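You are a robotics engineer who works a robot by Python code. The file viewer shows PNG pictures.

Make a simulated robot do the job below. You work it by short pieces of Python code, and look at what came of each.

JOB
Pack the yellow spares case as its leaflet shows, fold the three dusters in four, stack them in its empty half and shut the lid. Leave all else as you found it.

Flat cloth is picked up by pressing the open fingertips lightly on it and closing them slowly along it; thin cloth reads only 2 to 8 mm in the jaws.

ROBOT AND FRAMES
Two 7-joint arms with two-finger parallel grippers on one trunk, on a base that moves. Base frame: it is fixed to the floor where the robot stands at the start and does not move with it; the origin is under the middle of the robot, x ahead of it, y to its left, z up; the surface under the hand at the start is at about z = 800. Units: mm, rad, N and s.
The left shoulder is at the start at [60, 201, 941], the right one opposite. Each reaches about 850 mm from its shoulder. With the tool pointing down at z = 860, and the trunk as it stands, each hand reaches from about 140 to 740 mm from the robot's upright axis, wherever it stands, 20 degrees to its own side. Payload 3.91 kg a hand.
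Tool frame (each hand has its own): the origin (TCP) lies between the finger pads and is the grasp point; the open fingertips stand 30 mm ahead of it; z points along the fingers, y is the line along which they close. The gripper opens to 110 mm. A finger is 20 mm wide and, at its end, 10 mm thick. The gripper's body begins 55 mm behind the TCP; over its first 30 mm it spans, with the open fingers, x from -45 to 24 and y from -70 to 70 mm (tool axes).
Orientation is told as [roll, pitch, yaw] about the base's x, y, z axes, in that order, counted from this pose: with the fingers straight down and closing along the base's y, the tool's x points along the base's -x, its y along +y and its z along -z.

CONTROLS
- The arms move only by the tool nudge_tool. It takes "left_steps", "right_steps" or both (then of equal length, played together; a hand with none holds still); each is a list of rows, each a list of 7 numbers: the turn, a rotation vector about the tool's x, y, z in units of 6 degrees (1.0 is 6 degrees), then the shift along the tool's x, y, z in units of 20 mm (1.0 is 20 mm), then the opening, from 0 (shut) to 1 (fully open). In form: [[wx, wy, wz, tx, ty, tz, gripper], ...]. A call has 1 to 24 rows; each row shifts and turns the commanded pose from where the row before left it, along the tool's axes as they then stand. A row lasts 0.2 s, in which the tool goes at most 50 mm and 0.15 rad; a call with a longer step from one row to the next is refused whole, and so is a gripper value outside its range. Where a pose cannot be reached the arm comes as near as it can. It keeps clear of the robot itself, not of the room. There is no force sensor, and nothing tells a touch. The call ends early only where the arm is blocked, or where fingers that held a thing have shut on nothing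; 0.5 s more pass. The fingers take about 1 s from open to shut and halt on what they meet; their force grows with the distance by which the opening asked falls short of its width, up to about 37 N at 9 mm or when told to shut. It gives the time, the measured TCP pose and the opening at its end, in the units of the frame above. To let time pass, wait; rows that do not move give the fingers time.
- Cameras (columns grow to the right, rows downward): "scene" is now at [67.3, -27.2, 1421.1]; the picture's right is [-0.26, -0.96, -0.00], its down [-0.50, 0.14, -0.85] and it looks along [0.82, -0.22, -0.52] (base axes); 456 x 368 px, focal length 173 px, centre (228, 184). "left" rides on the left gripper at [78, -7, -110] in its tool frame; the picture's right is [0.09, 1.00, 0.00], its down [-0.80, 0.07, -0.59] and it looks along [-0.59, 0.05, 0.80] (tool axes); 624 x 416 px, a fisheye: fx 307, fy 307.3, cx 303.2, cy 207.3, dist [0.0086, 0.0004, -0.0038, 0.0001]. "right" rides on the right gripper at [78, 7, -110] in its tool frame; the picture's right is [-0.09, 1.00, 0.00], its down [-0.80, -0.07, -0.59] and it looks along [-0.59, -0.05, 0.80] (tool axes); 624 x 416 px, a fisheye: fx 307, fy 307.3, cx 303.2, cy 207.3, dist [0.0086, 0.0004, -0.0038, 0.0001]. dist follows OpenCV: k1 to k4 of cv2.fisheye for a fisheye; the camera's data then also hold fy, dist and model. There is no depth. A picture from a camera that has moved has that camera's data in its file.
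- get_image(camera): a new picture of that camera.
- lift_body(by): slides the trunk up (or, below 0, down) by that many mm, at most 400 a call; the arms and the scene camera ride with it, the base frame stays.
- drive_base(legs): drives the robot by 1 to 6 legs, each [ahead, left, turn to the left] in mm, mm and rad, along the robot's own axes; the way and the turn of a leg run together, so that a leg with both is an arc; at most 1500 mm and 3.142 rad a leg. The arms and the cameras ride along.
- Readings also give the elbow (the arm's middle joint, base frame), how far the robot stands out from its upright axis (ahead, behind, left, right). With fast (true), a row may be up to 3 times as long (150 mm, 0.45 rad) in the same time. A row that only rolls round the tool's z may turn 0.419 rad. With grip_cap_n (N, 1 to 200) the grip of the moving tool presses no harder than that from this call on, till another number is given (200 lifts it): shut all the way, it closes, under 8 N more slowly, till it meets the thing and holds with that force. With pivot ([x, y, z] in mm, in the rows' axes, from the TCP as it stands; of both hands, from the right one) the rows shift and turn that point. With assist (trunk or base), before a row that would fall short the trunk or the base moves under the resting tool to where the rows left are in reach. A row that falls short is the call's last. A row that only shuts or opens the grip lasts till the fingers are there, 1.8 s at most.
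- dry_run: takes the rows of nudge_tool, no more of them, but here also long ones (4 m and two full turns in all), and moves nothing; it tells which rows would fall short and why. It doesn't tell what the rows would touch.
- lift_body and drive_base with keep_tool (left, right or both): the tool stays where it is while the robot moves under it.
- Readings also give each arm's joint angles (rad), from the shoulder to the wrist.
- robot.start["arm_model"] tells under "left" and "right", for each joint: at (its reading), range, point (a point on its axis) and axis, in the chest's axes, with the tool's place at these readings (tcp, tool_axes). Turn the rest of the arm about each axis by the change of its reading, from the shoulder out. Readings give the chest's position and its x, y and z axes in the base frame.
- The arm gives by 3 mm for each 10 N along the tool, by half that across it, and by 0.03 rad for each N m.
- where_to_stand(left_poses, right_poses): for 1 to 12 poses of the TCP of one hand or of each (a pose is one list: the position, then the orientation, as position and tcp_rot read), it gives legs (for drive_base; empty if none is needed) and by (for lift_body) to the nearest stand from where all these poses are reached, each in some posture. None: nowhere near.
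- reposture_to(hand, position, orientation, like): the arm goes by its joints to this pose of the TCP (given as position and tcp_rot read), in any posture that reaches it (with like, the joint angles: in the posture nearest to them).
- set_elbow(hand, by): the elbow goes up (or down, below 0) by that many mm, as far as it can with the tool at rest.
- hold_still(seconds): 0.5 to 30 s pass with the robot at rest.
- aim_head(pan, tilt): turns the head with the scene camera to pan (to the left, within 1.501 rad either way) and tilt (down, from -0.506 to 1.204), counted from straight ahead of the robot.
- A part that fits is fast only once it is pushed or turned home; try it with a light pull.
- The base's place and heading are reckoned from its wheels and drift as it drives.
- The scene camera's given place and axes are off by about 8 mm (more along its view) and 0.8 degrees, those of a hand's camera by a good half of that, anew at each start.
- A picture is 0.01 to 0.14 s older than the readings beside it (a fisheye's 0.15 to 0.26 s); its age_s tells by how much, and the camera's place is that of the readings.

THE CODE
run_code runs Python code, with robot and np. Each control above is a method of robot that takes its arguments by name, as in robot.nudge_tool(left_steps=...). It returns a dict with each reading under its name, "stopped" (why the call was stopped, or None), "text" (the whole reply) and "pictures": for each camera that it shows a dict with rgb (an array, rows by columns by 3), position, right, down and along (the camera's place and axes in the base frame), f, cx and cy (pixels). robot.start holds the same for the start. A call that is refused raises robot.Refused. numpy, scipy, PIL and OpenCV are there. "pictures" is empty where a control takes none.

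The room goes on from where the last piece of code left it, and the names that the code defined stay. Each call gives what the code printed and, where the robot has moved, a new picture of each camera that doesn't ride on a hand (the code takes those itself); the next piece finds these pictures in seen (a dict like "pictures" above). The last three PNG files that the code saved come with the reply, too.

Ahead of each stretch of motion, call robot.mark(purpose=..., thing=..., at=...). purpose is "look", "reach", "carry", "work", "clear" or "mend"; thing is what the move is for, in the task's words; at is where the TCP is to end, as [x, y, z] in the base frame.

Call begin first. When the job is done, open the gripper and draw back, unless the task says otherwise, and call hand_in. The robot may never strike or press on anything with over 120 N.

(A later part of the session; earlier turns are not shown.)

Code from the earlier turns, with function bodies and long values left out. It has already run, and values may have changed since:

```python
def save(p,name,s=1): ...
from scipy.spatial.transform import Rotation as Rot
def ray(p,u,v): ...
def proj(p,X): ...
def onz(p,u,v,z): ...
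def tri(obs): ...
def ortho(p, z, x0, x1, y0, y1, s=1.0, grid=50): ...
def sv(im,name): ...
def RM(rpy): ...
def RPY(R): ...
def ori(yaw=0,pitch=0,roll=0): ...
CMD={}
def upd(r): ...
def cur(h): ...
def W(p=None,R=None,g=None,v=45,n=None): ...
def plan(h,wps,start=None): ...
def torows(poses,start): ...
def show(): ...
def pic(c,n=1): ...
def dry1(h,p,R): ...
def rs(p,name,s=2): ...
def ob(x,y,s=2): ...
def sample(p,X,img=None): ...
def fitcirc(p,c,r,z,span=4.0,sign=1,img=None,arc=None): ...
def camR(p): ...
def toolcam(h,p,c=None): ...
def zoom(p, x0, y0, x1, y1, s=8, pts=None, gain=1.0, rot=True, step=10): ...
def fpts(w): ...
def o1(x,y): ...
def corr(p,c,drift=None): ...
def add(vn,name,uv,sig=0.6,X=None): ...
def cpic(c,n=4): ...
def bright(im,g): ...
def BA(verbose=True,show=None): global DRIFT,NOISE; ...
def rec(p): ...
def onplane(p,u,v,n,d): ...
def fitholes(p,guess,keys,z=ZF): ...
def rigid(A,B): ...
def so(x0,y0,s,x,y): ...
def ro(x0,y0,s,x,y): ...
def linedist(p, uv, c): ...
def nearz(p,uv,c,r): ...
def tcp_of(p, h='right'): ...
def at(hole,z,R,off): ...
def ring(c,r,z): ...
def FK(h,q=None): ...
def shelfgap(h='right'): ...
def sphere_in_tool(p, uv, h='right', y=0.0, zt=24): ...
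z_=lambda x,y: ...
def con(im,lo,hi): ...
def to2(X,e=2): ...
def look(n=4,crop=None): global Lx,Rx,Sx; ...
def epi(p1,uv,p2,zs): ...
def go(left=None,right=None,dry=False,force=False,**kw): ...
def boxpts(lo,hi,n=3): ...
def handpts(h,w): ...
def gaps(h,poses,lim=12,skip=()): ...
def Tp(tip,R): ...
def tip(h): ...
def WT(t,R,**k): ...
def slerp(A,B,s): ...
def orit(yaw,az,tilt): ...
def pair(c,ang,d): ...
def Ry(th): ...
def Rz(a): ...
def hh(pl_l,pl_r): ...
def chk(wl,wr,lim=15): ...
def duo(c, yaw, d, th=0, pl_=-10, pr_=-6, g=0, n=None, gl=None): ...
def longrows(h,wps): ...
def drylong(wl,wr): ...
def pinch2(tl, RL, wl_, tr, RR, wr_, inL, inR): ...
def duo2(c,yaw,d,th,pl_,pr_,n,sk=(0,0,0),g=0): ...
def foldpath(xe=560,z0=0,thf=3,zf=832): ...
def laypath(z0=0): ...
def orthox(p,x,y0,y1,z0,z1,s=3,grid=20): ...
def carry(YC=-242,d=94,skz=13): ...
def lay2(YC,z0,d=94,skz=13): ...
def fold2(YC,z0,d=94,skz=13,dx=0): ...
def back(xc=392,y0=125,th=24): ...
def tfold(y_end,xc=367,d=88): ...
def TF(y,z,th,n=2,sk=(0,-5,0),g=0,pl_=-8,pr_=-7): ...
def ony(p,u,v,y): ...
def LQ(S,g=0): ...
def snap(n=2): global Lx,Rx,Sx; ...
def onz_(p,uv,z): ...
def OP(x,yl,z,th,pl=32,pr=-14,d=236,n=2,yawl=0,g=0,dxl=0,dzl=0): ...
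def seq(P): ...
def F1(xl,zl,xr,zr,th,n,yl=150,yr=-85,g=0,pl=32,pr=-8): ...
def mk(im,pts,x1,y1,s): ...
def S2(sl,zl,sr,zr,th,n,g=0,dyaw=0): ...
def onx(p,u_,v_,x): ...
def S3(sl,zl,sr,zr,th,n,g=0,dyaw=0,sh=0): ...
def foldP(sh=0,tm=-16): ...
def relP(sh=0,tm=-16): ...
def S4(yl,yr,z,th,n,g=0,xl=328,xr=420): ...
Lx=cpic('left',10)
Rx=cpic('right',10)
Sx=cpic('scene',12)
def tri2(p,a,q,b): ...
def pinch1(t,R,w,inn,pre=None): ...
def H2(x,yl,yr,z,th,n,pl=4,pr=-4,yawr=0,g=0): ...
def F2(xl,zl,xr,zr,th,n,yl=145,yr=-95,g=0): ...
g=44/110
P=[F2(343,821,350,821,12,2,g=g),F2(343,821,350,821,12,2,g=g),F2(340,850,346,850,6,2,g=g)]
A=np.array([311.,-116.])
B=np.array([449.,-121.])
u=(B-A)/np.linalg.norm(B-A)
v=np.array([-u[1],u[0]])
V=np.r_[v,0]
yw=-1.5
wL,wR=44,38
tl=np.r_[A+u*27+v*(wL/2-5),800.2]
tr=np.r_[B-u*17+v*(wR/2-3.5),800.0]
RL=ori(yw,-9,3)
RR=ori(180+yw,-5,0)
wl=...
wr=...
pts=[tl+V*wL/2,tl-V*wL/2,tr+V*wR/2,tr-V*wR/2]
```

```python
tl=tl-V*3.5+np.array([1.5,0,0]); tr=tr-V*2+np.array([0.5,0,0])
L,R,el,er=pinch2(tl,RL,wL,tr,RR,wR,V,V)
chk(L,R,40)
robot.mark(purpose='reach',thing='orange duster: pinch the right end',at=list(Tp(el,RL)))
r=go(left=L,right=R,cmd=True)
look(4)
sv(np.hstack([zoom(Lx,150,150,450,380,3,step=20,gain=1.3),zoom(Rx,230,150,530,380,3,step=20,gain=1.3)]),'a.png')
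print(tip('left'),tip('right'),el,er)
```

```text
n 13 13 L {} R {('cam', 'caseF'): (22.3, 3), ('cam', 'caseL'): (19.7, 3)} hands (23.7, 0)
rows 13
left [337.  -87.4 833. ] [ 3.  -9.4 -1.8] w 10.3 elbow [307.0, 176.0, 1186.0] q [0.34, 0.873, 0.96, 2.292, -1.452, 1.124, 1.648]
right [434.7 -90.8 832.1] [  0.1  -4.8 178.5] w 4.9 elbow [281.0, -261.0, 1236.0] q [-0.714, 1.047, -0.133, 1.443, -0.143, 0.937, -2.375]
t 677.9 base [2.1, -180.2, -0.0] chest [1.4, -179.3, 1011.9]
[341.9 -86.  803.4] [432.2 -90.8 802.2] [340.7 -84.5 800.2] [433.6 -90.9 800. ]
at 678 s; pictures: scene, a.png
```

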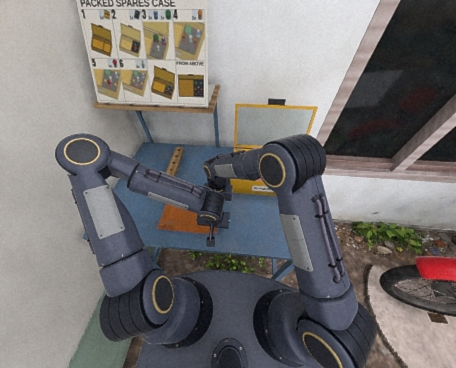

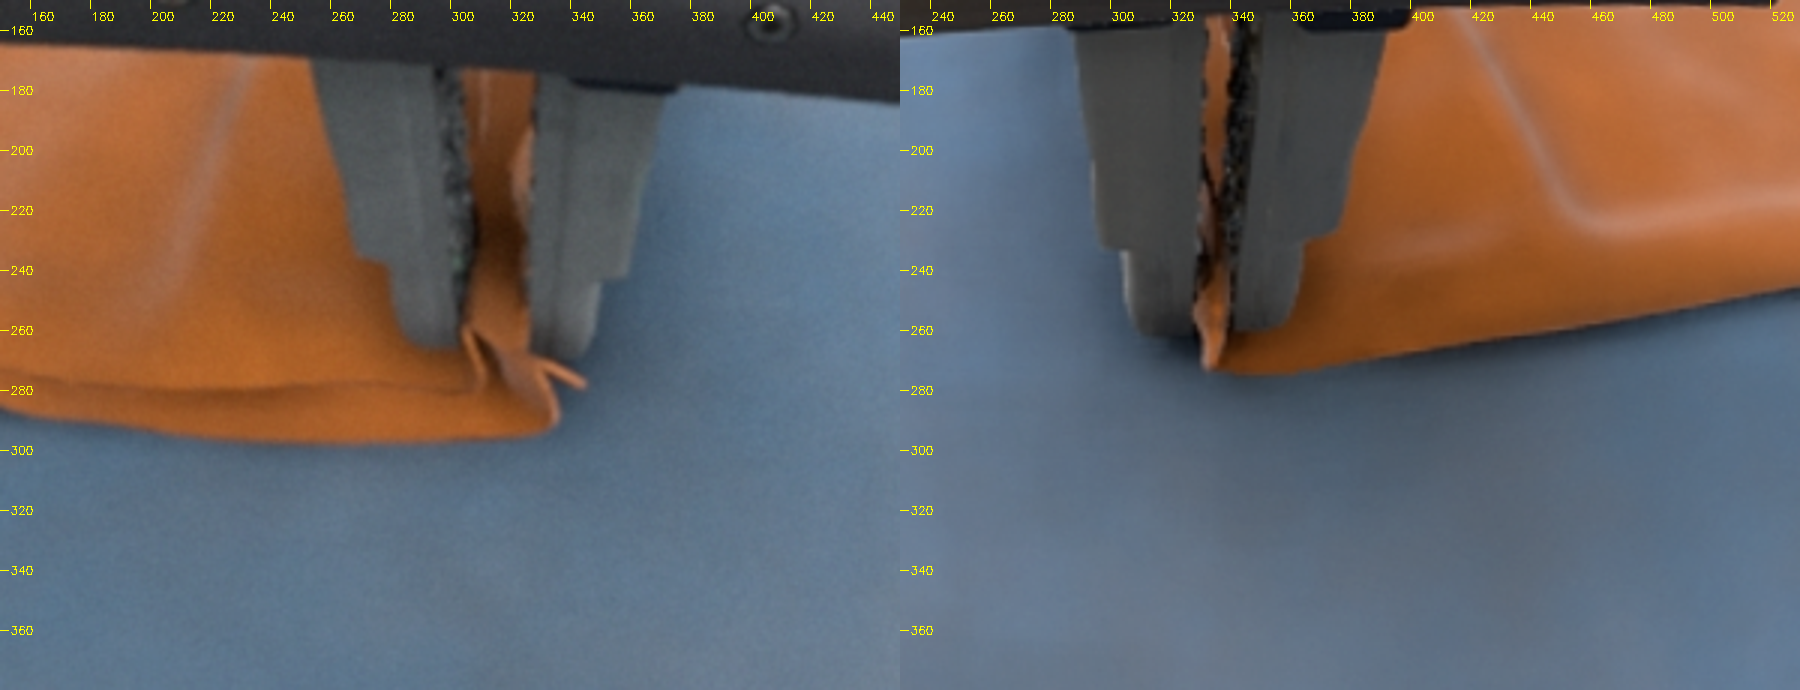

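```python
def S2(sl,zl,sr,zr,th,n,g=0,dyaw=0,pl=-8.5,pr=-6):
    ax=np.r_[u,0]
    Q=Rot.from_rotvec(ax*np.radians(th)).as_matrix()
    Z=Rot.from_rotvec([0,0,np.radians(dyaw)]).as_matrix()
    a=el+np.array([0,sl,0]); a[2]=zl; b=er+np.array([0,sr,0]); b[2]=zr
    return WT(a,Z@Q@ori(yw,pl,0),g=g,n=n),WT(b,Z@Q@ori(180+yw,pr,0),g=g,n=n)
P=[S2(-2,824,-1,824,3,2),S2(-20,857,-19,858,6,3),S2(-49,877,-48,879,6,3)]
wl,wr=seq(P); chk(wl,wr,40)
robot.mark(purpose='work',thing='orange duster: second fold',at=list(wl[-1]['p']))
r=go(left=wl,right=wr,cmd=True)
look(4)
sv(np.hstack([zoom(Lx,60,140,400,380,3,step=20,gain=1.3),zoom(Rx,270,140,600,380,3,step=20,gain=1.3)]),'a.png')
sv(ortho(Lx,803,280,470,-170,120,3.5,10),'b.png')
sv(ortho(Rx,803,280,470,-170,120,3.5,10),'c.png')
print(tip('left'),tip('right'))
```

```text
n 8 8 L {} R {('cam', 'caseF'): (34.7, 0), ('cam', 'caseL'): (32.9, 0)} hands (23.6, 0)
rows 8
left [ 335.6 -135.5  903.9] [ 6.5 -8.7 -2.4] w 9.9 elbow [303.0, 133.0, 1219.0] q [0.143, 0.805, 1.075, 2.135, -1.168, 1.312, 1.593]
right [ 434.7 -141.6  908.3] [ -5.5  -6.  179.1] w 3.0 elbow [255.0, -333.0, 1282.0] q [-0.62, 0.791, -0.096, 1.56, -0.108, 1.014, -2.499]
t 680.1 base [2.1, -180.1, -0.0] chest [2.4, -178.9, 1010.7]
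[ 340.3 -132.3  874.4] [ 431.6 -138.7  878.6]
at 680 s; pictures: scene, b.png, c.png
```

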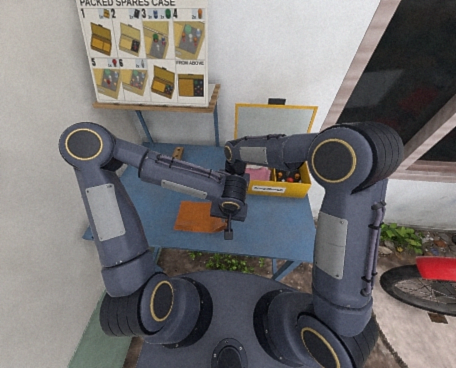

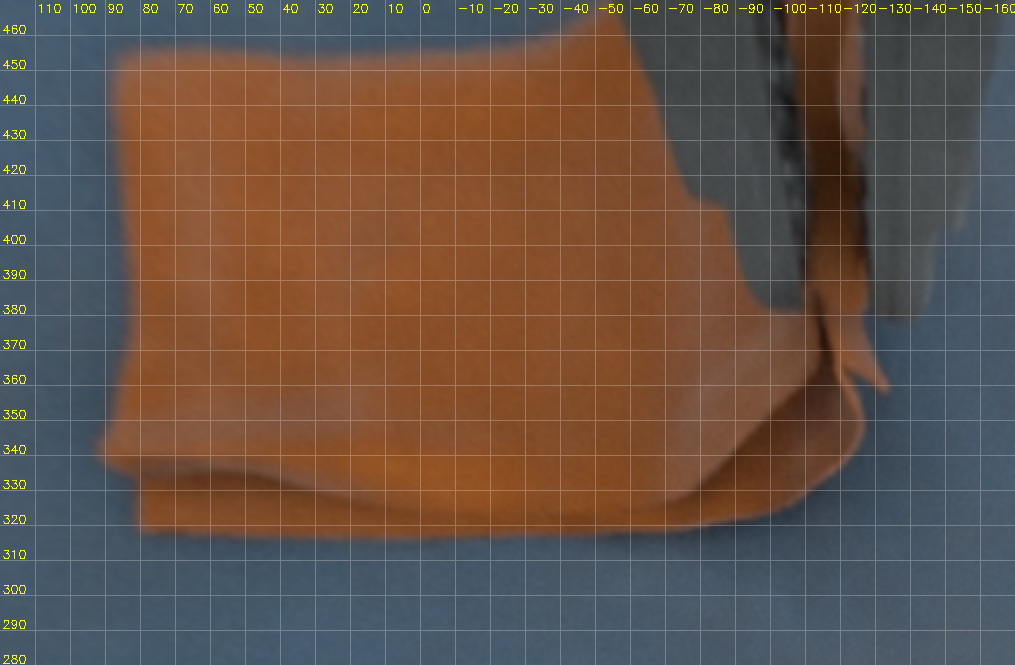

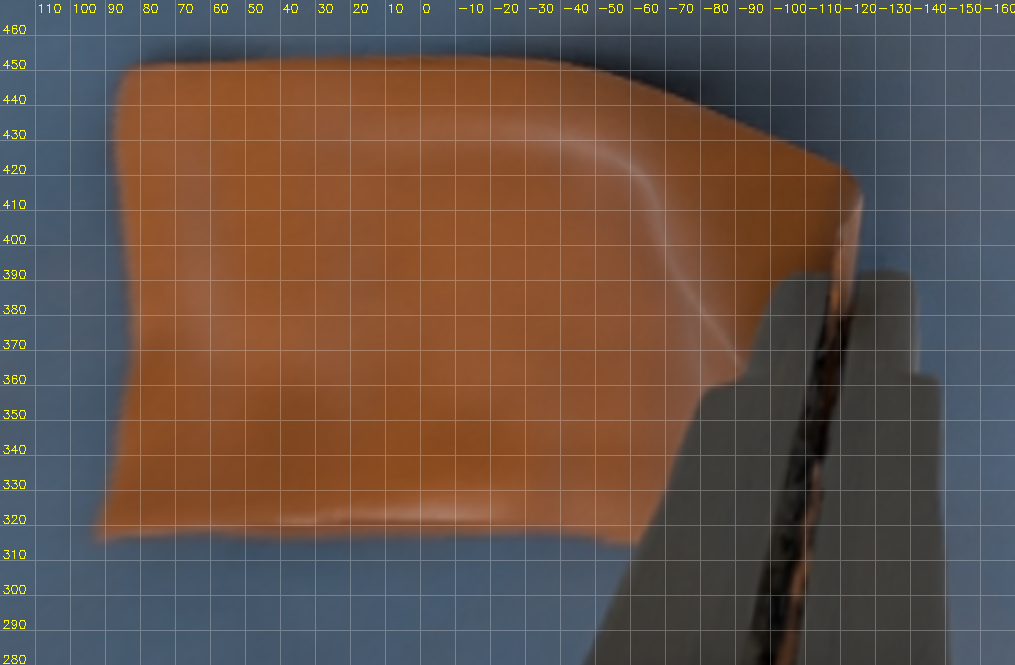

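```python
sv(zoom(Lx,200,200,380,350,6,step=20,gain=1.3),'b.png')
sv(zoom(Rx,290,200,470,350,6,step=20,gain=1.3),'c.png')
for x in(448,452): print(x,np.round([onx(Rx,*o1(a,b),x) for a,b in[(410,330),(380,317),(350,303),(337,295)]]))
```

```text
448 [[ 448.  -61.  775.]
 [ 448.  -98.  813.]
 [ 448. -124.  841.]
 [ 448. -134.  854.]]
452 [[ 452.  -67.  787.]
 [ 452. -102.  824.]
 [ 452. -127.  850.]
 [ 452. -136.  862.]]
at 680 s; pictures: b.png, c.png
```

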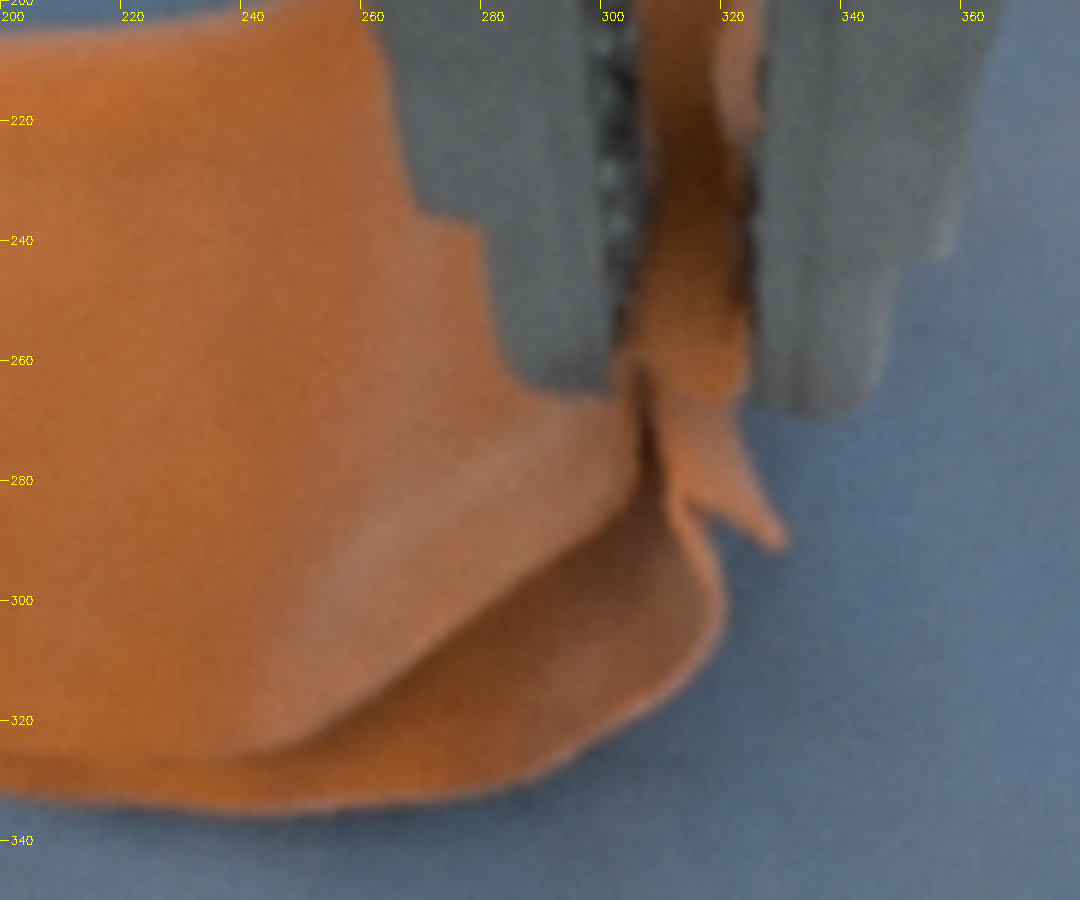

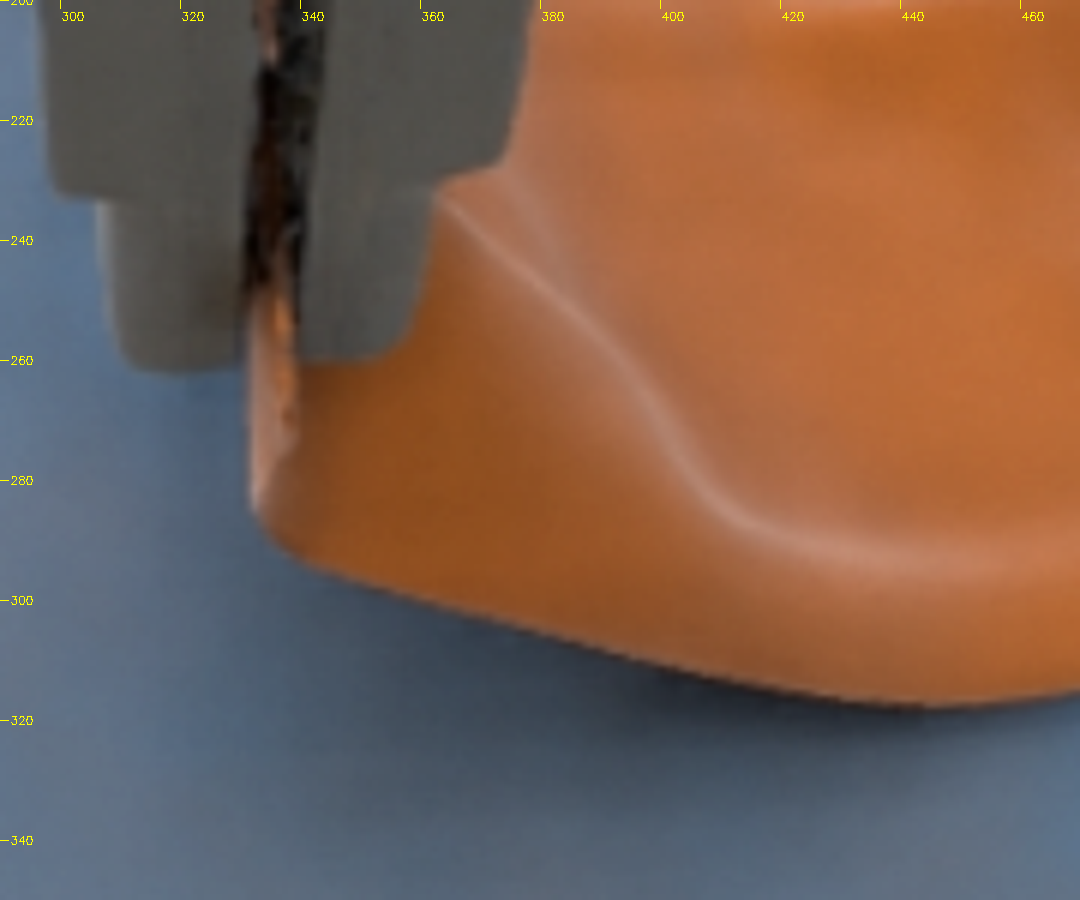

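```python
FL=np.array([346.,81.,0]); FR=np.array([437.,84.,0])
PL0=np.array([340.7,-133.5,0]); PR0=np.array([433.6,-138.9,0])
def S3(sl,zl,sr,zr,th,n,g=0,dyaw=0,sh=0):
    ax=np.r_[u,0]
    Q=Rot.from_rotvec(ax*np.radians(th)).as_matrix()
    Z=Rot.from_rotvec([0,0,np.radians(dyaw)]).as_matrix()
    dl=PL0-FL; dl/=np.linalg.norm(dl); dr=PR0-FR; dr/=np.linalg.norm(dr)
    a=FL+dl*(sl+sh); a[2]=zl; b=FR+dr*(sr+sh); b[2]=zr
    return WT(a,Z@Q@ori(yw,-8.5,0),g=g,n=n),WT(b,Z@Q@ori(180+yw,-7,0),g=g,n=n)
wl,wr=seq(foldP()+relP()); chk(wl,wr,30); print(drylong(wl,wr))
wl,wr=seq(foldP())
robot.mark(purpose='work',thing='orange duster: second fold',at=list(wl[-1]['p']))
r=go(left=wl,right=wr,cmd=True)
look(4)
sv(ortho(Lx,806,290,480,-100,140,4,10),'b.png')
sv(ortho(Rx,806,290,480,-100,140,4,10),'c.png')
print(tip('left'),tip('right'))
```

```text
n 26 26 L {} R {} hands (24.7, 25)
every row is in reach
rows 16
left [341.1  58.  849.5] [-15.9  -8.2   3.6] w 9.9 elbow [109.0, 324.0, 1155.0] q [1.382, 0.789, 1.403, 2.311, -1.215, 0.913, 0.826]
right [438.1  55.9 850.3] [ 16.2  -6.8 179.5] w 3.0 elbow [272.0, -133.0, 1097.0] q [-0.897, 1.588, -0.101, 0.417, -0.199, 1.703, -2.236]
t 684.5 base [2.1, -180.1, -0.0] chest [2.0, -177.5, 1011.8]
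[345.7  50.1 820.9] [434.6  47.6 821.7]
at 685 s; pictures: scene, b.png, c.png
```

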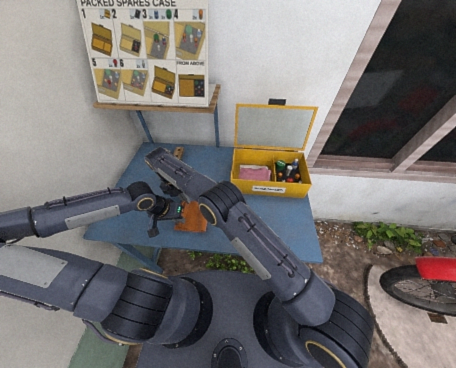

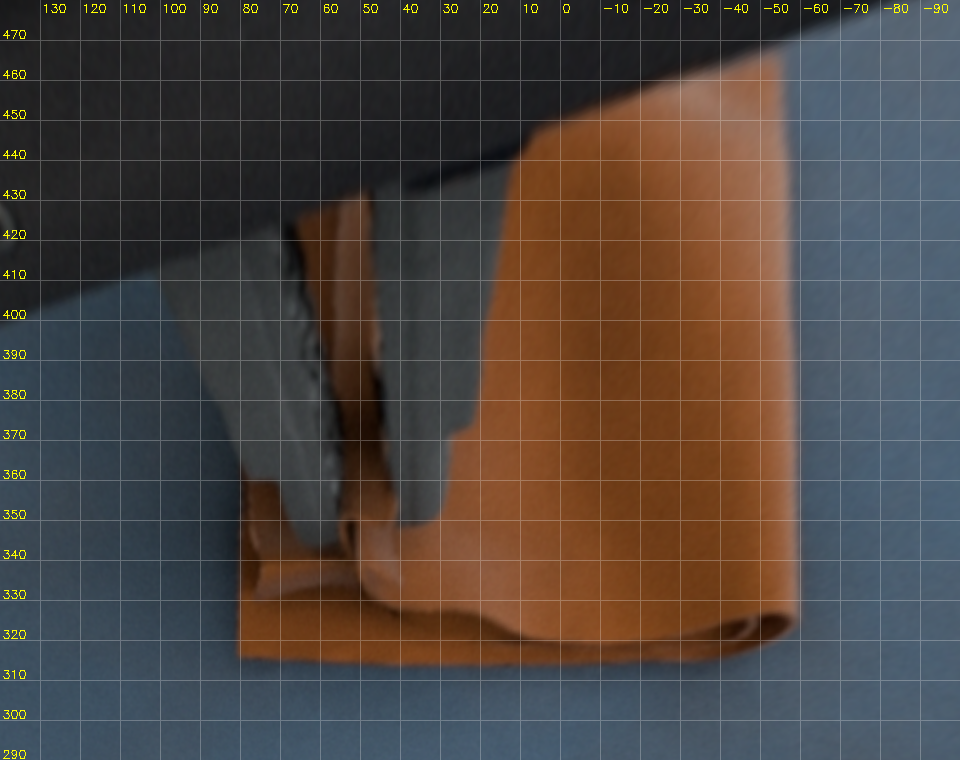

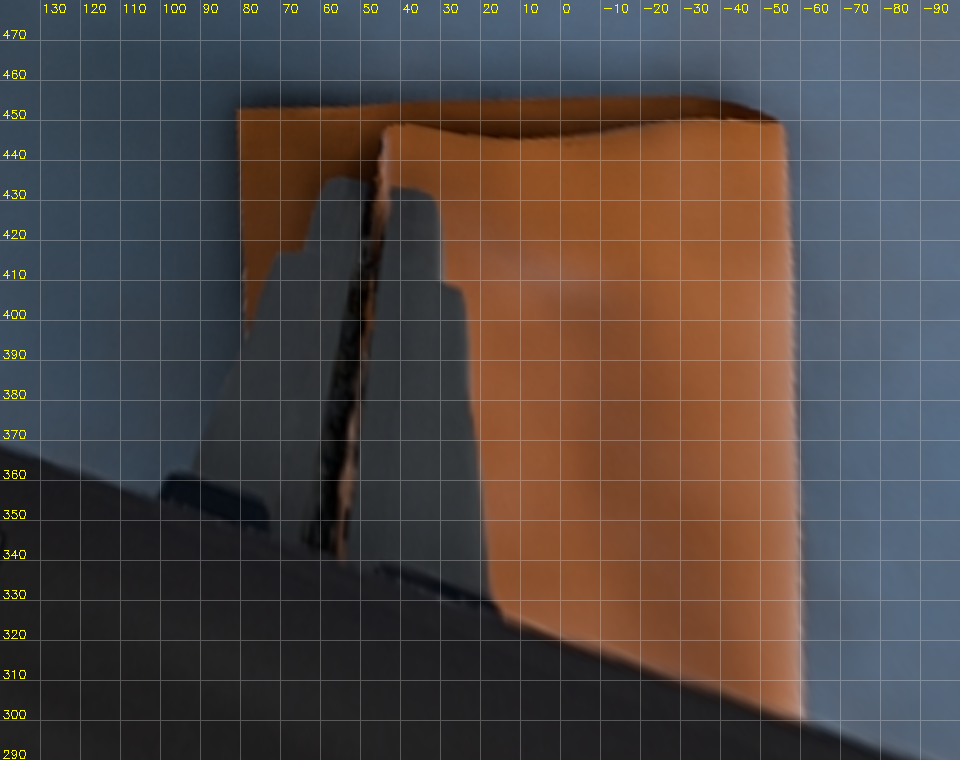

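```python
g=18/110
P=[S3(29,823,30,822,-14,2,dyaw=2),S3(29,823,30,822,-14,2,g=g,dyaw=2),S3(29,823,30,822,-14,1,g=g,dyaw=2),S3(6,820,8,819,-9,3,g=g,dyaw=2),S3(-17,819,-14,818,-4,3,g=g,dyaw=2),S3(-18,845,-15,845,0,2,g=g,dyaw=2),S3(30,875,33,875,0,2,g=20/110,dyaw=2)]
wl,wr=seq(P); chk(wl,wr,30)
robot.mark(purpose='work',thing='orange duster: let go and stroke the end flat',at=list(wl[-2]['p']))
r=go(left=wl,right=wr,cmd=True)
look(4)
sv(ortho(Lx,808,290,480,-100,140,4,10),'b.png')
sv(ortho(Rx,808,290,480,-100,140,4,10),'c.png')
sv(np.hstack([zoom(Lx,200,150,500,380,3,step=20,gain=1.3),zoom(Rx,150,150,450,380,3,step=20,gain=1.3)]),'a.png')
print(tip('left'),tip('right'))
```

```text
n 15 15 L {} R {} hands (23.8, 0)
rows 15
left [340.8  52.6 902.6] [ 0.1 -8.6  0.5] w 20.9 elbow [128.0, 277.0, 1222.0] q [1.204, 0.562, 1.492, 2.304, -1.133, 1.103, 0.965]
right [438.1  51.5 904.1] [   0.3   -6.9 -179.6] w 18.2 elbow [272.0, -185.0, 1186.0] q [-0.859, 1.283, -0.058, 0.805, -0.093, 1.4, -2.271]
t 693.3 base [2.1, -180.1, -0.0] chest [2.0, -177.8, 1011.0]
[345.3  52.7 872.9] [434.5  51.3 874.3]
at 693 s; pictures: scene, b.png, c.png, a.png
```

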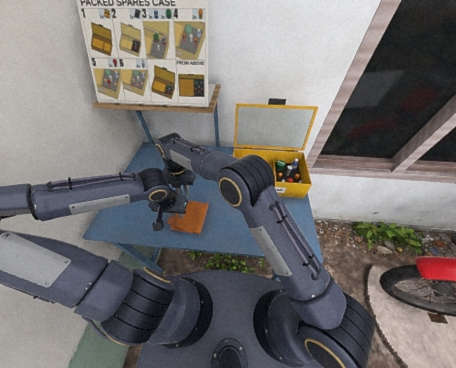

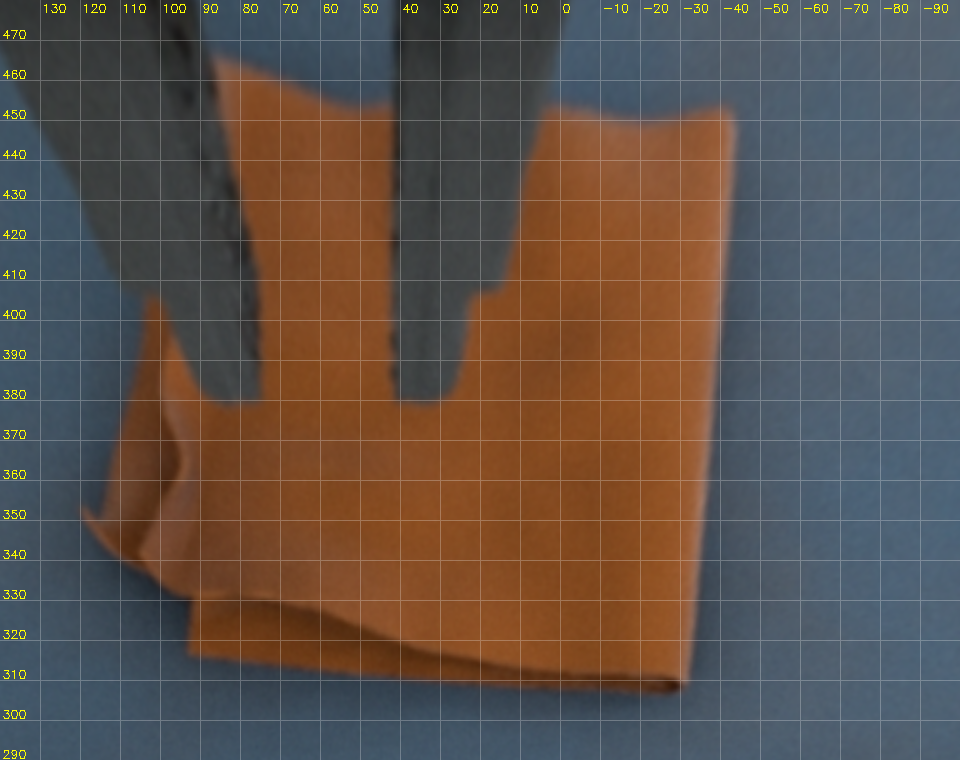

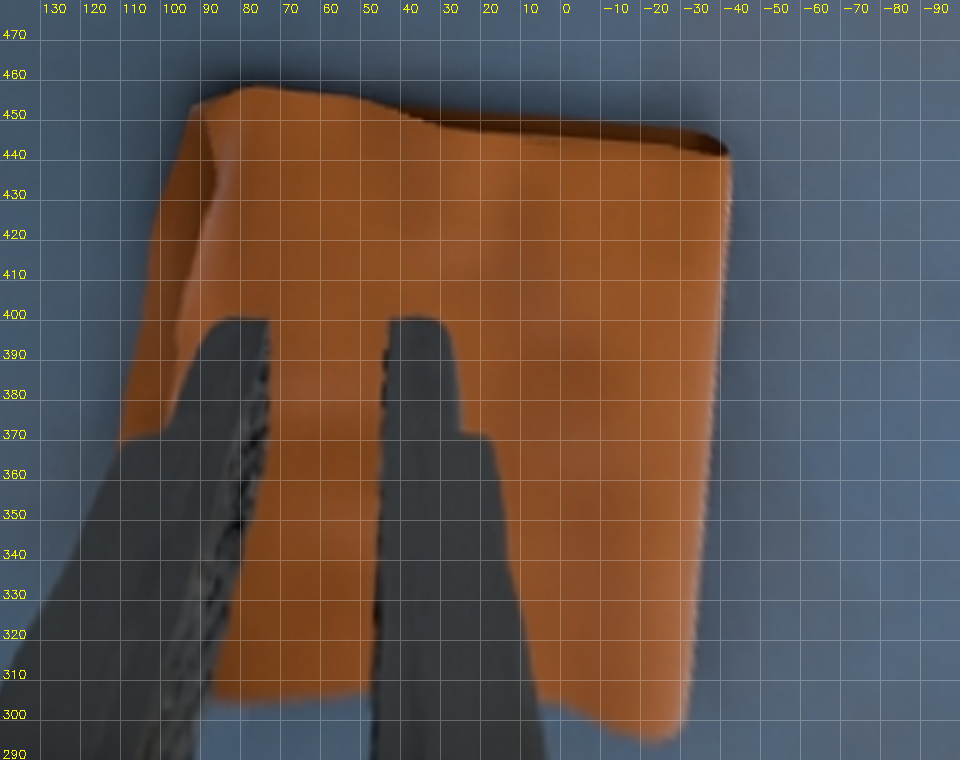

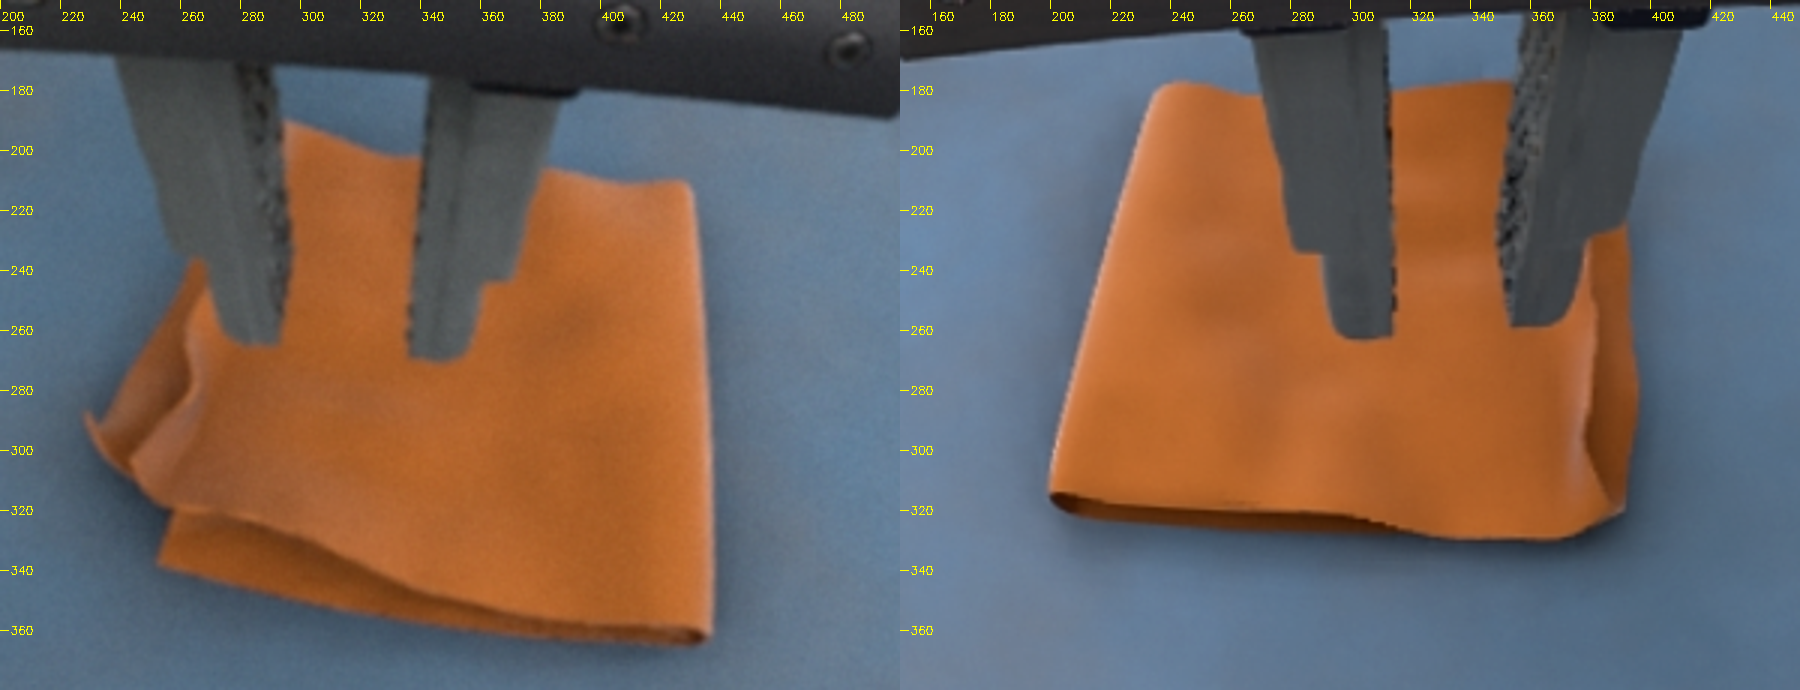

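```python
A=np.array([307.,-31.]); B=np.array([444.,-42.5]); u=(B-A)/np.linalg.norm(B-A); v=np.array([-u[1],u[0]]); V=np.r_[v,0]
yw=np.degrees(np.arctan2(u[1],u[0])); print(yw)
wL,wR=52,46
tl=np.r_[A+u*29+v*(wL/2-5),801.5]; tr=np.r_[B-u*18+v*(wR/2-4.5),801.5]
RL=ori(yw,-8.5,5); RR=ori(180+yw,-7,-5)
print(tl,tr,np.linalg.norm(tl-tr))
R0=ori(-2,-6,0)
wl=[WT(np.array([342,104,845.]),R0,g=8/110,n=3),WT(np.array([342,107,806.]),R0,g=8/110,n=3),WT(np.array([342,107,806.]),R0,g=8/110,n=3),WT(np.array([341,104,845.]),R0,g=14/110,n=2),WT(tl+[0,0,42],RL,g=wL/110,n=4)]
wr=[WT(np.array([436,20,868.]),ori(178,-7,-2),g=30/110,n=3),WT(tr+[6,0,42],RR,g=wR/110,n=3),WT(tr+[6,0,42],RR,g=wR/110,n=3),WT(tr+[6,0,42],RR,g=wR/110,n=2),WT(tr+[0,0,42],RR,g=wR/110,n=4)]
chk(wl,wr,30)
robot.mark(purpose='work',thing='orange duster: press the corner flat',at=list(wl[1]['p']))
r=go(left=wl,right=wr,cmd=True)
look(4)
pts=[tl+V*wL/2,tl-V*wL/2,tr+V*wR/2,tr-V*wR/2]
sv(mk(ortho(Lx,808,290,480,-100,140,4,10),pts,480,140,4),'b.png')
sv(mk(ortho(Rx,808,290,480,-100,140,4,10),pts,480,140,4),'c.png')
sv(np.hstack([zoom(Lx,120,150,420,380,3,step=20,gain=1.3),zoom(Rx,230,150,530,380,3,step=20,gain=1.3)]),'a.png')
print(tip('left'),tip('right'))
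```

```text
-4.79825103687207
[337.7 -12.5 801.5] [427.6 -22.6 801.5] 90.51634771643067
n 15 15 L {} R {} hands (22.7, 14)
rows 15
left [333.  -12.5 871.1] [ 5.2 -8.8 -5.1] w 51.7 elbow [227.0, 245.0, 1205.0] q [0.724, 0.702, 1.225, 2.356, -1.321, 1.178, 1.309]
right [429.1 -24.4 873.2] [ -5.   -7.  175.3] w 46.4 elbow [276.0, -250.0, 1235.0] q [-0.749, 1.063, -0.052, 1.288, -0.079, 1.045, -2.276]
t 696.7 base [2.1, -180.1, -0.0] chest [2.2, -178.3, 1011.6]
[340.9 -10.6 842.2] [422.6 -21.2 844.1]
at 697 s; pictures: scene, b.png, c.png, a.png
```

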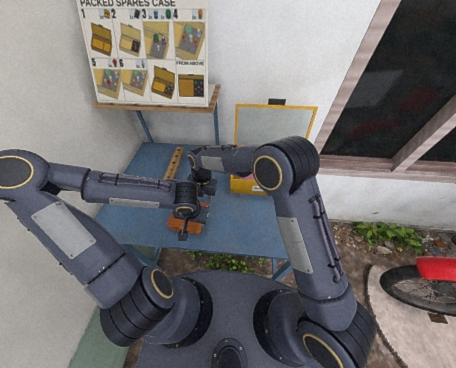

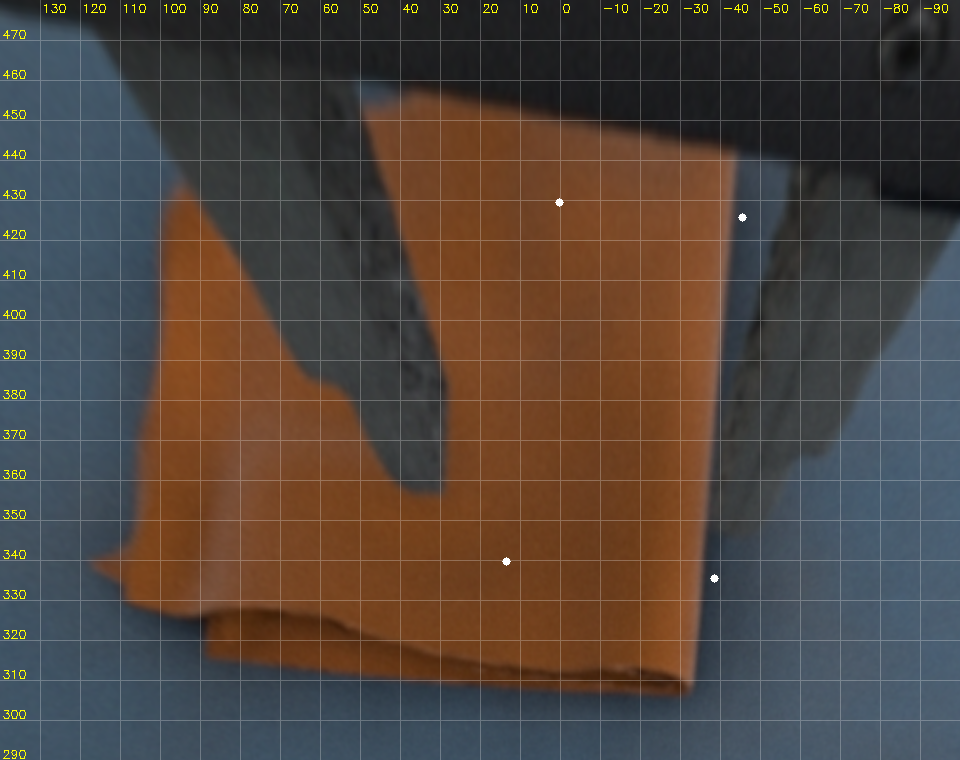

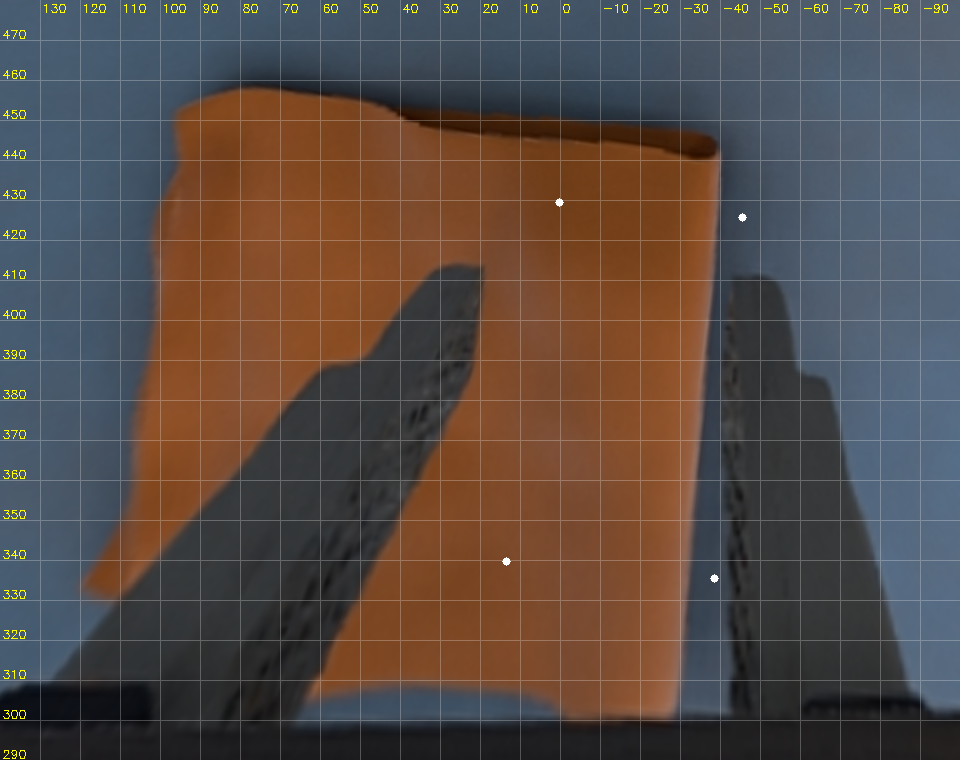

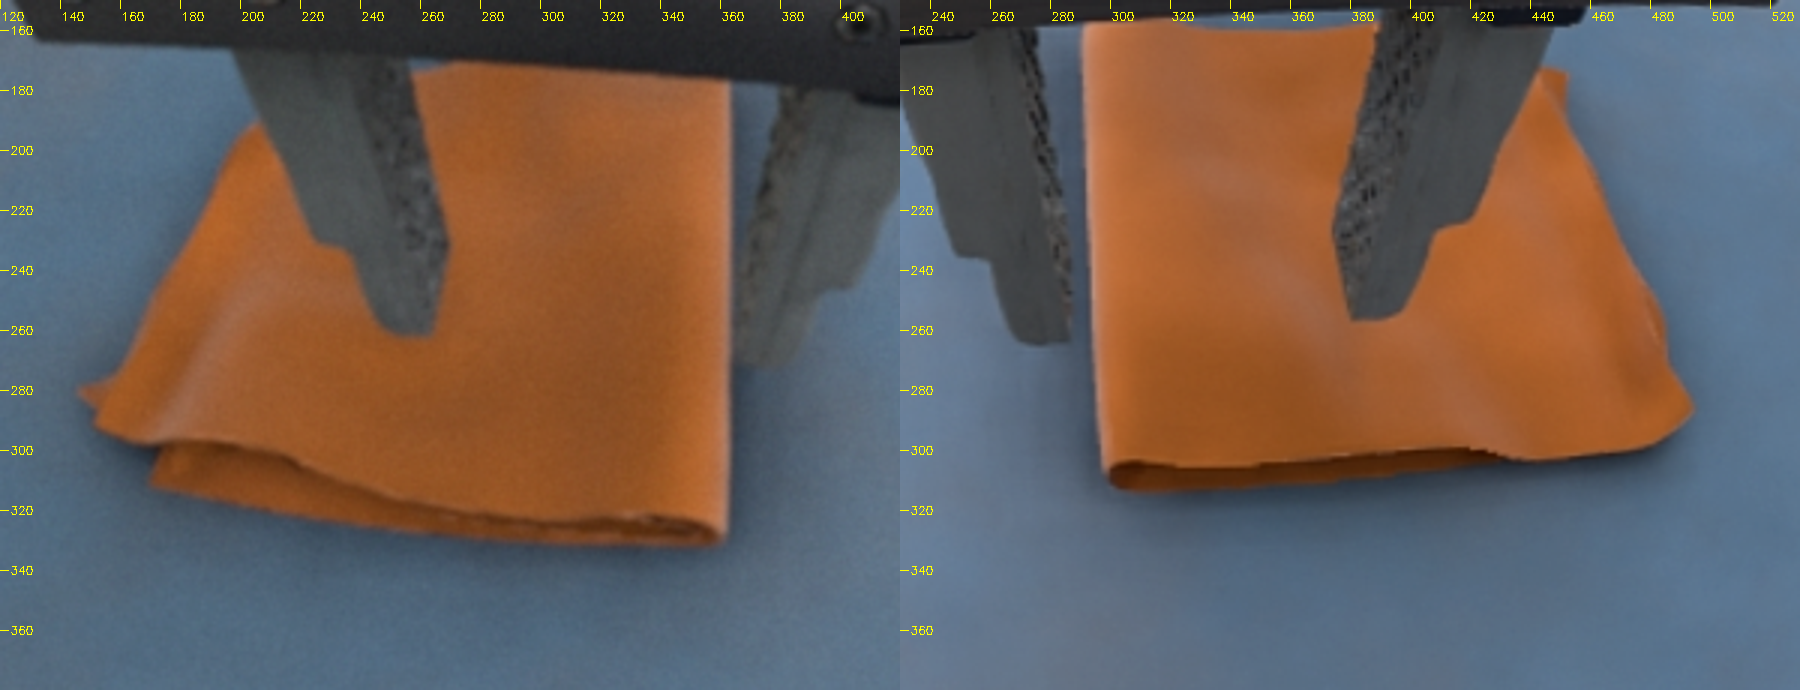

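```python
show(); print(cur('left')[1][:,2],cur('right')[1][:,2]); print(tip('left'),tip('right'))
print(CMD['left'][0],CMD['right'][0], CMD['left'][0]+30*CMD['left'][1][:,2], CMD['right'][0]+30*CMD['right'][1][:,2])
rr_=robot.get_image(camera='scene'); print(rr_['text'][:1500])
```

```text
left [333.  -12.5 871.1] [ 5.2 -8.8 -5.1] w 51.7 elbow [227.0, 245.0, 1205.0] q [0.724, 0.702, 1.225, 2.356, -1.321, 1.178, 1.309]
right [429.1 -24.4 873.2] [ -5.   -7.  175.3] w 46.4 elbow [276.0, -250.0, 1235.0] q [-0.749, 1.063, -0.052, 1.288, -0.079, 1.045, -2.276]
t 696.7 base [2.1, -180.1, -0.0] chest [2.2, -178.3, 1011.6]
[ 0.3  0.1 -1. ] [-0.2  0.1 -1. ]
[340.9 -10.6 842.2] [422.6 -21.2 844.1]
[333.  -14.7 873.1] [431.  -25.5 873.2] [337.7 -12.5 843.5] [427.6 -22.6 843.5]
taken
at 697 s; pictures: none, as the robot has not moved
```

```python
print(np.round(R0,3))
R0=np.diag([-1.,1.,-1.])
print(tip('left'),tip('right'), np.allclose(ori(yw,-8.5,5),RL), np.allclose(ori(180+yw,-7,-5),RR))
# which globals do my helpers rely on?
import types
names={}
for k,f in list(globals().items()):
    if isinstance(f,types.FunctionType) and f.__globals__ is globals() and k in('go','_go','plan','torows','cur','RM','ori','Tp','WT','duo','duo2','hh','gaps','handpts','chk','drylong','cpic','corr','proj','ray','onz','ortho','zoom','LQ','pinch2','FK','show','boxpts'):
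        for n in f.__code__.co_names:
            if n in globals() and not isinstance(globals()[n],(types.FunctionType,types.ModuleType)): names.setdefault(n,[]).append(k)
print(names)
```

```text
[[-1.   0.   0.1]
 [ 0.   1.  -0. ]
 [-0.1  0.  -1. ]]
[337.8 -10.2 841.6] [425.7 -21.5 843.5] True True
{'Rot': ['RM', 'plan', 'torows', 'corr', 'FK', 'duo'], 'R0': ['RM'], 'D': ['ori', 'torows'], 'ST': ['cur', 'show', 'FK'], 'GR': ['plan', '_go', 'drylong'], 'CAL': ['cpic'], 'robot': ['FK', '_go', 'drylong'], 'cKDTree': ['hh'], 'CMD': ['_go'], 'MOUNT': ['handpts'], 'OBST': ['gaps'], 'YC': ['LQ'], 'd': ['LQ']}
at 697 s; pictures: none, as the robot has not moved
```

```python
wL,wR=57,52
tl=np.r_[A+u*29+v*(wL/2-7),801.5]; tr=np.r_[B-u*18+v*(wR/2-3.5),801.5]
RL=ori(yw,-8.5,4); RR=ori(180+yw,-7,-4)
def pinch3(tl,RL,wl_,tr,RR,wr_,inL,inR,K=7):
    L=[WT(tl+[0,0,6],RL,g=wl_/110,n=3),WT(tl,RL,g=wl_/110,n=2)]; R=[WT(tr+[0,0,6],RR,g=wr_/110,n=3),WT(tr,RR,g=wr_/110,n=2)]
    for k in range(1,K+1):
        a=wl_+(16-wl_)*k/K; b=wr_+(16-wr_)*k/K
        L.append(WT(tl+inL*(wl_-a)/2,RL,g=a/110,n=1)); R.append(WT(tr+inR*(wr_-b)/2,RR,g=b/110,n=1))
    el=tl+inL*(wl_-9)/2; er=tr+inR*(wr_-9)/2
    L+=[WT(el,RL,g=0,n=1),WT(el,RL,g=0,n=3)]; R+=[WT(er,RR,g=0,n=1),WT(er,RR,g=0,n=3)]
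    return L,R,el,er
L,R,el,er=pinch3(tl,RL,wL,tr,RR,wR,V,V)
chk(L,R,30)
robot.mark(purpose='reach',thing='orange duster: fold edge',at=list(Tp(el,RL)))
r=go(left=L,right=R,cmd=True)
look(4)
sv(np.hstack([zoom(Lx,130,150,430,380,3,step=20,gain=1.3),zoom(Rx,230,150,530,380,3,step=20,gain=1.3)]),'a.png')
sv(zoom(Lx,270,210,370,310,10,step=10,gain=1.6),'b.png')
sv(ortho(Lx,808,290,480,-100,140,4,10),'c.png')
print(tip('left'),tip('right'),el,er)
```

```text
n 16 16 L {} R {} hands (22.1, 0)
rows 16
left [335.8   9.5 834.3] [ 4.3 -8.9 -5.1] w 7.6 elbow [226.0, 261.0, 1185.0] q [0.798, 0.757, 1.115, 2.379, -1.478, 1.1, 1.297]
right [430.9   0.9 832.8] [ -4.   -6.9 175.4] w 8.0 elbow [285.0, -219.0, 1203.0] q [-0.773, 1.194, -0.066, 1.19, -0.068, 1.026, -2.262]
t 699.9 base [2.1, -180.2, -0.0] chest [1.3, -179.1, 1010.5]
[340.6  11.3 804.7] [427.5   3.3 803.1] [339.7  11.9 801.5] [429.7   2.9 801.5]
at 700 s; pictures: scene, a.png, b.png, c.png
```

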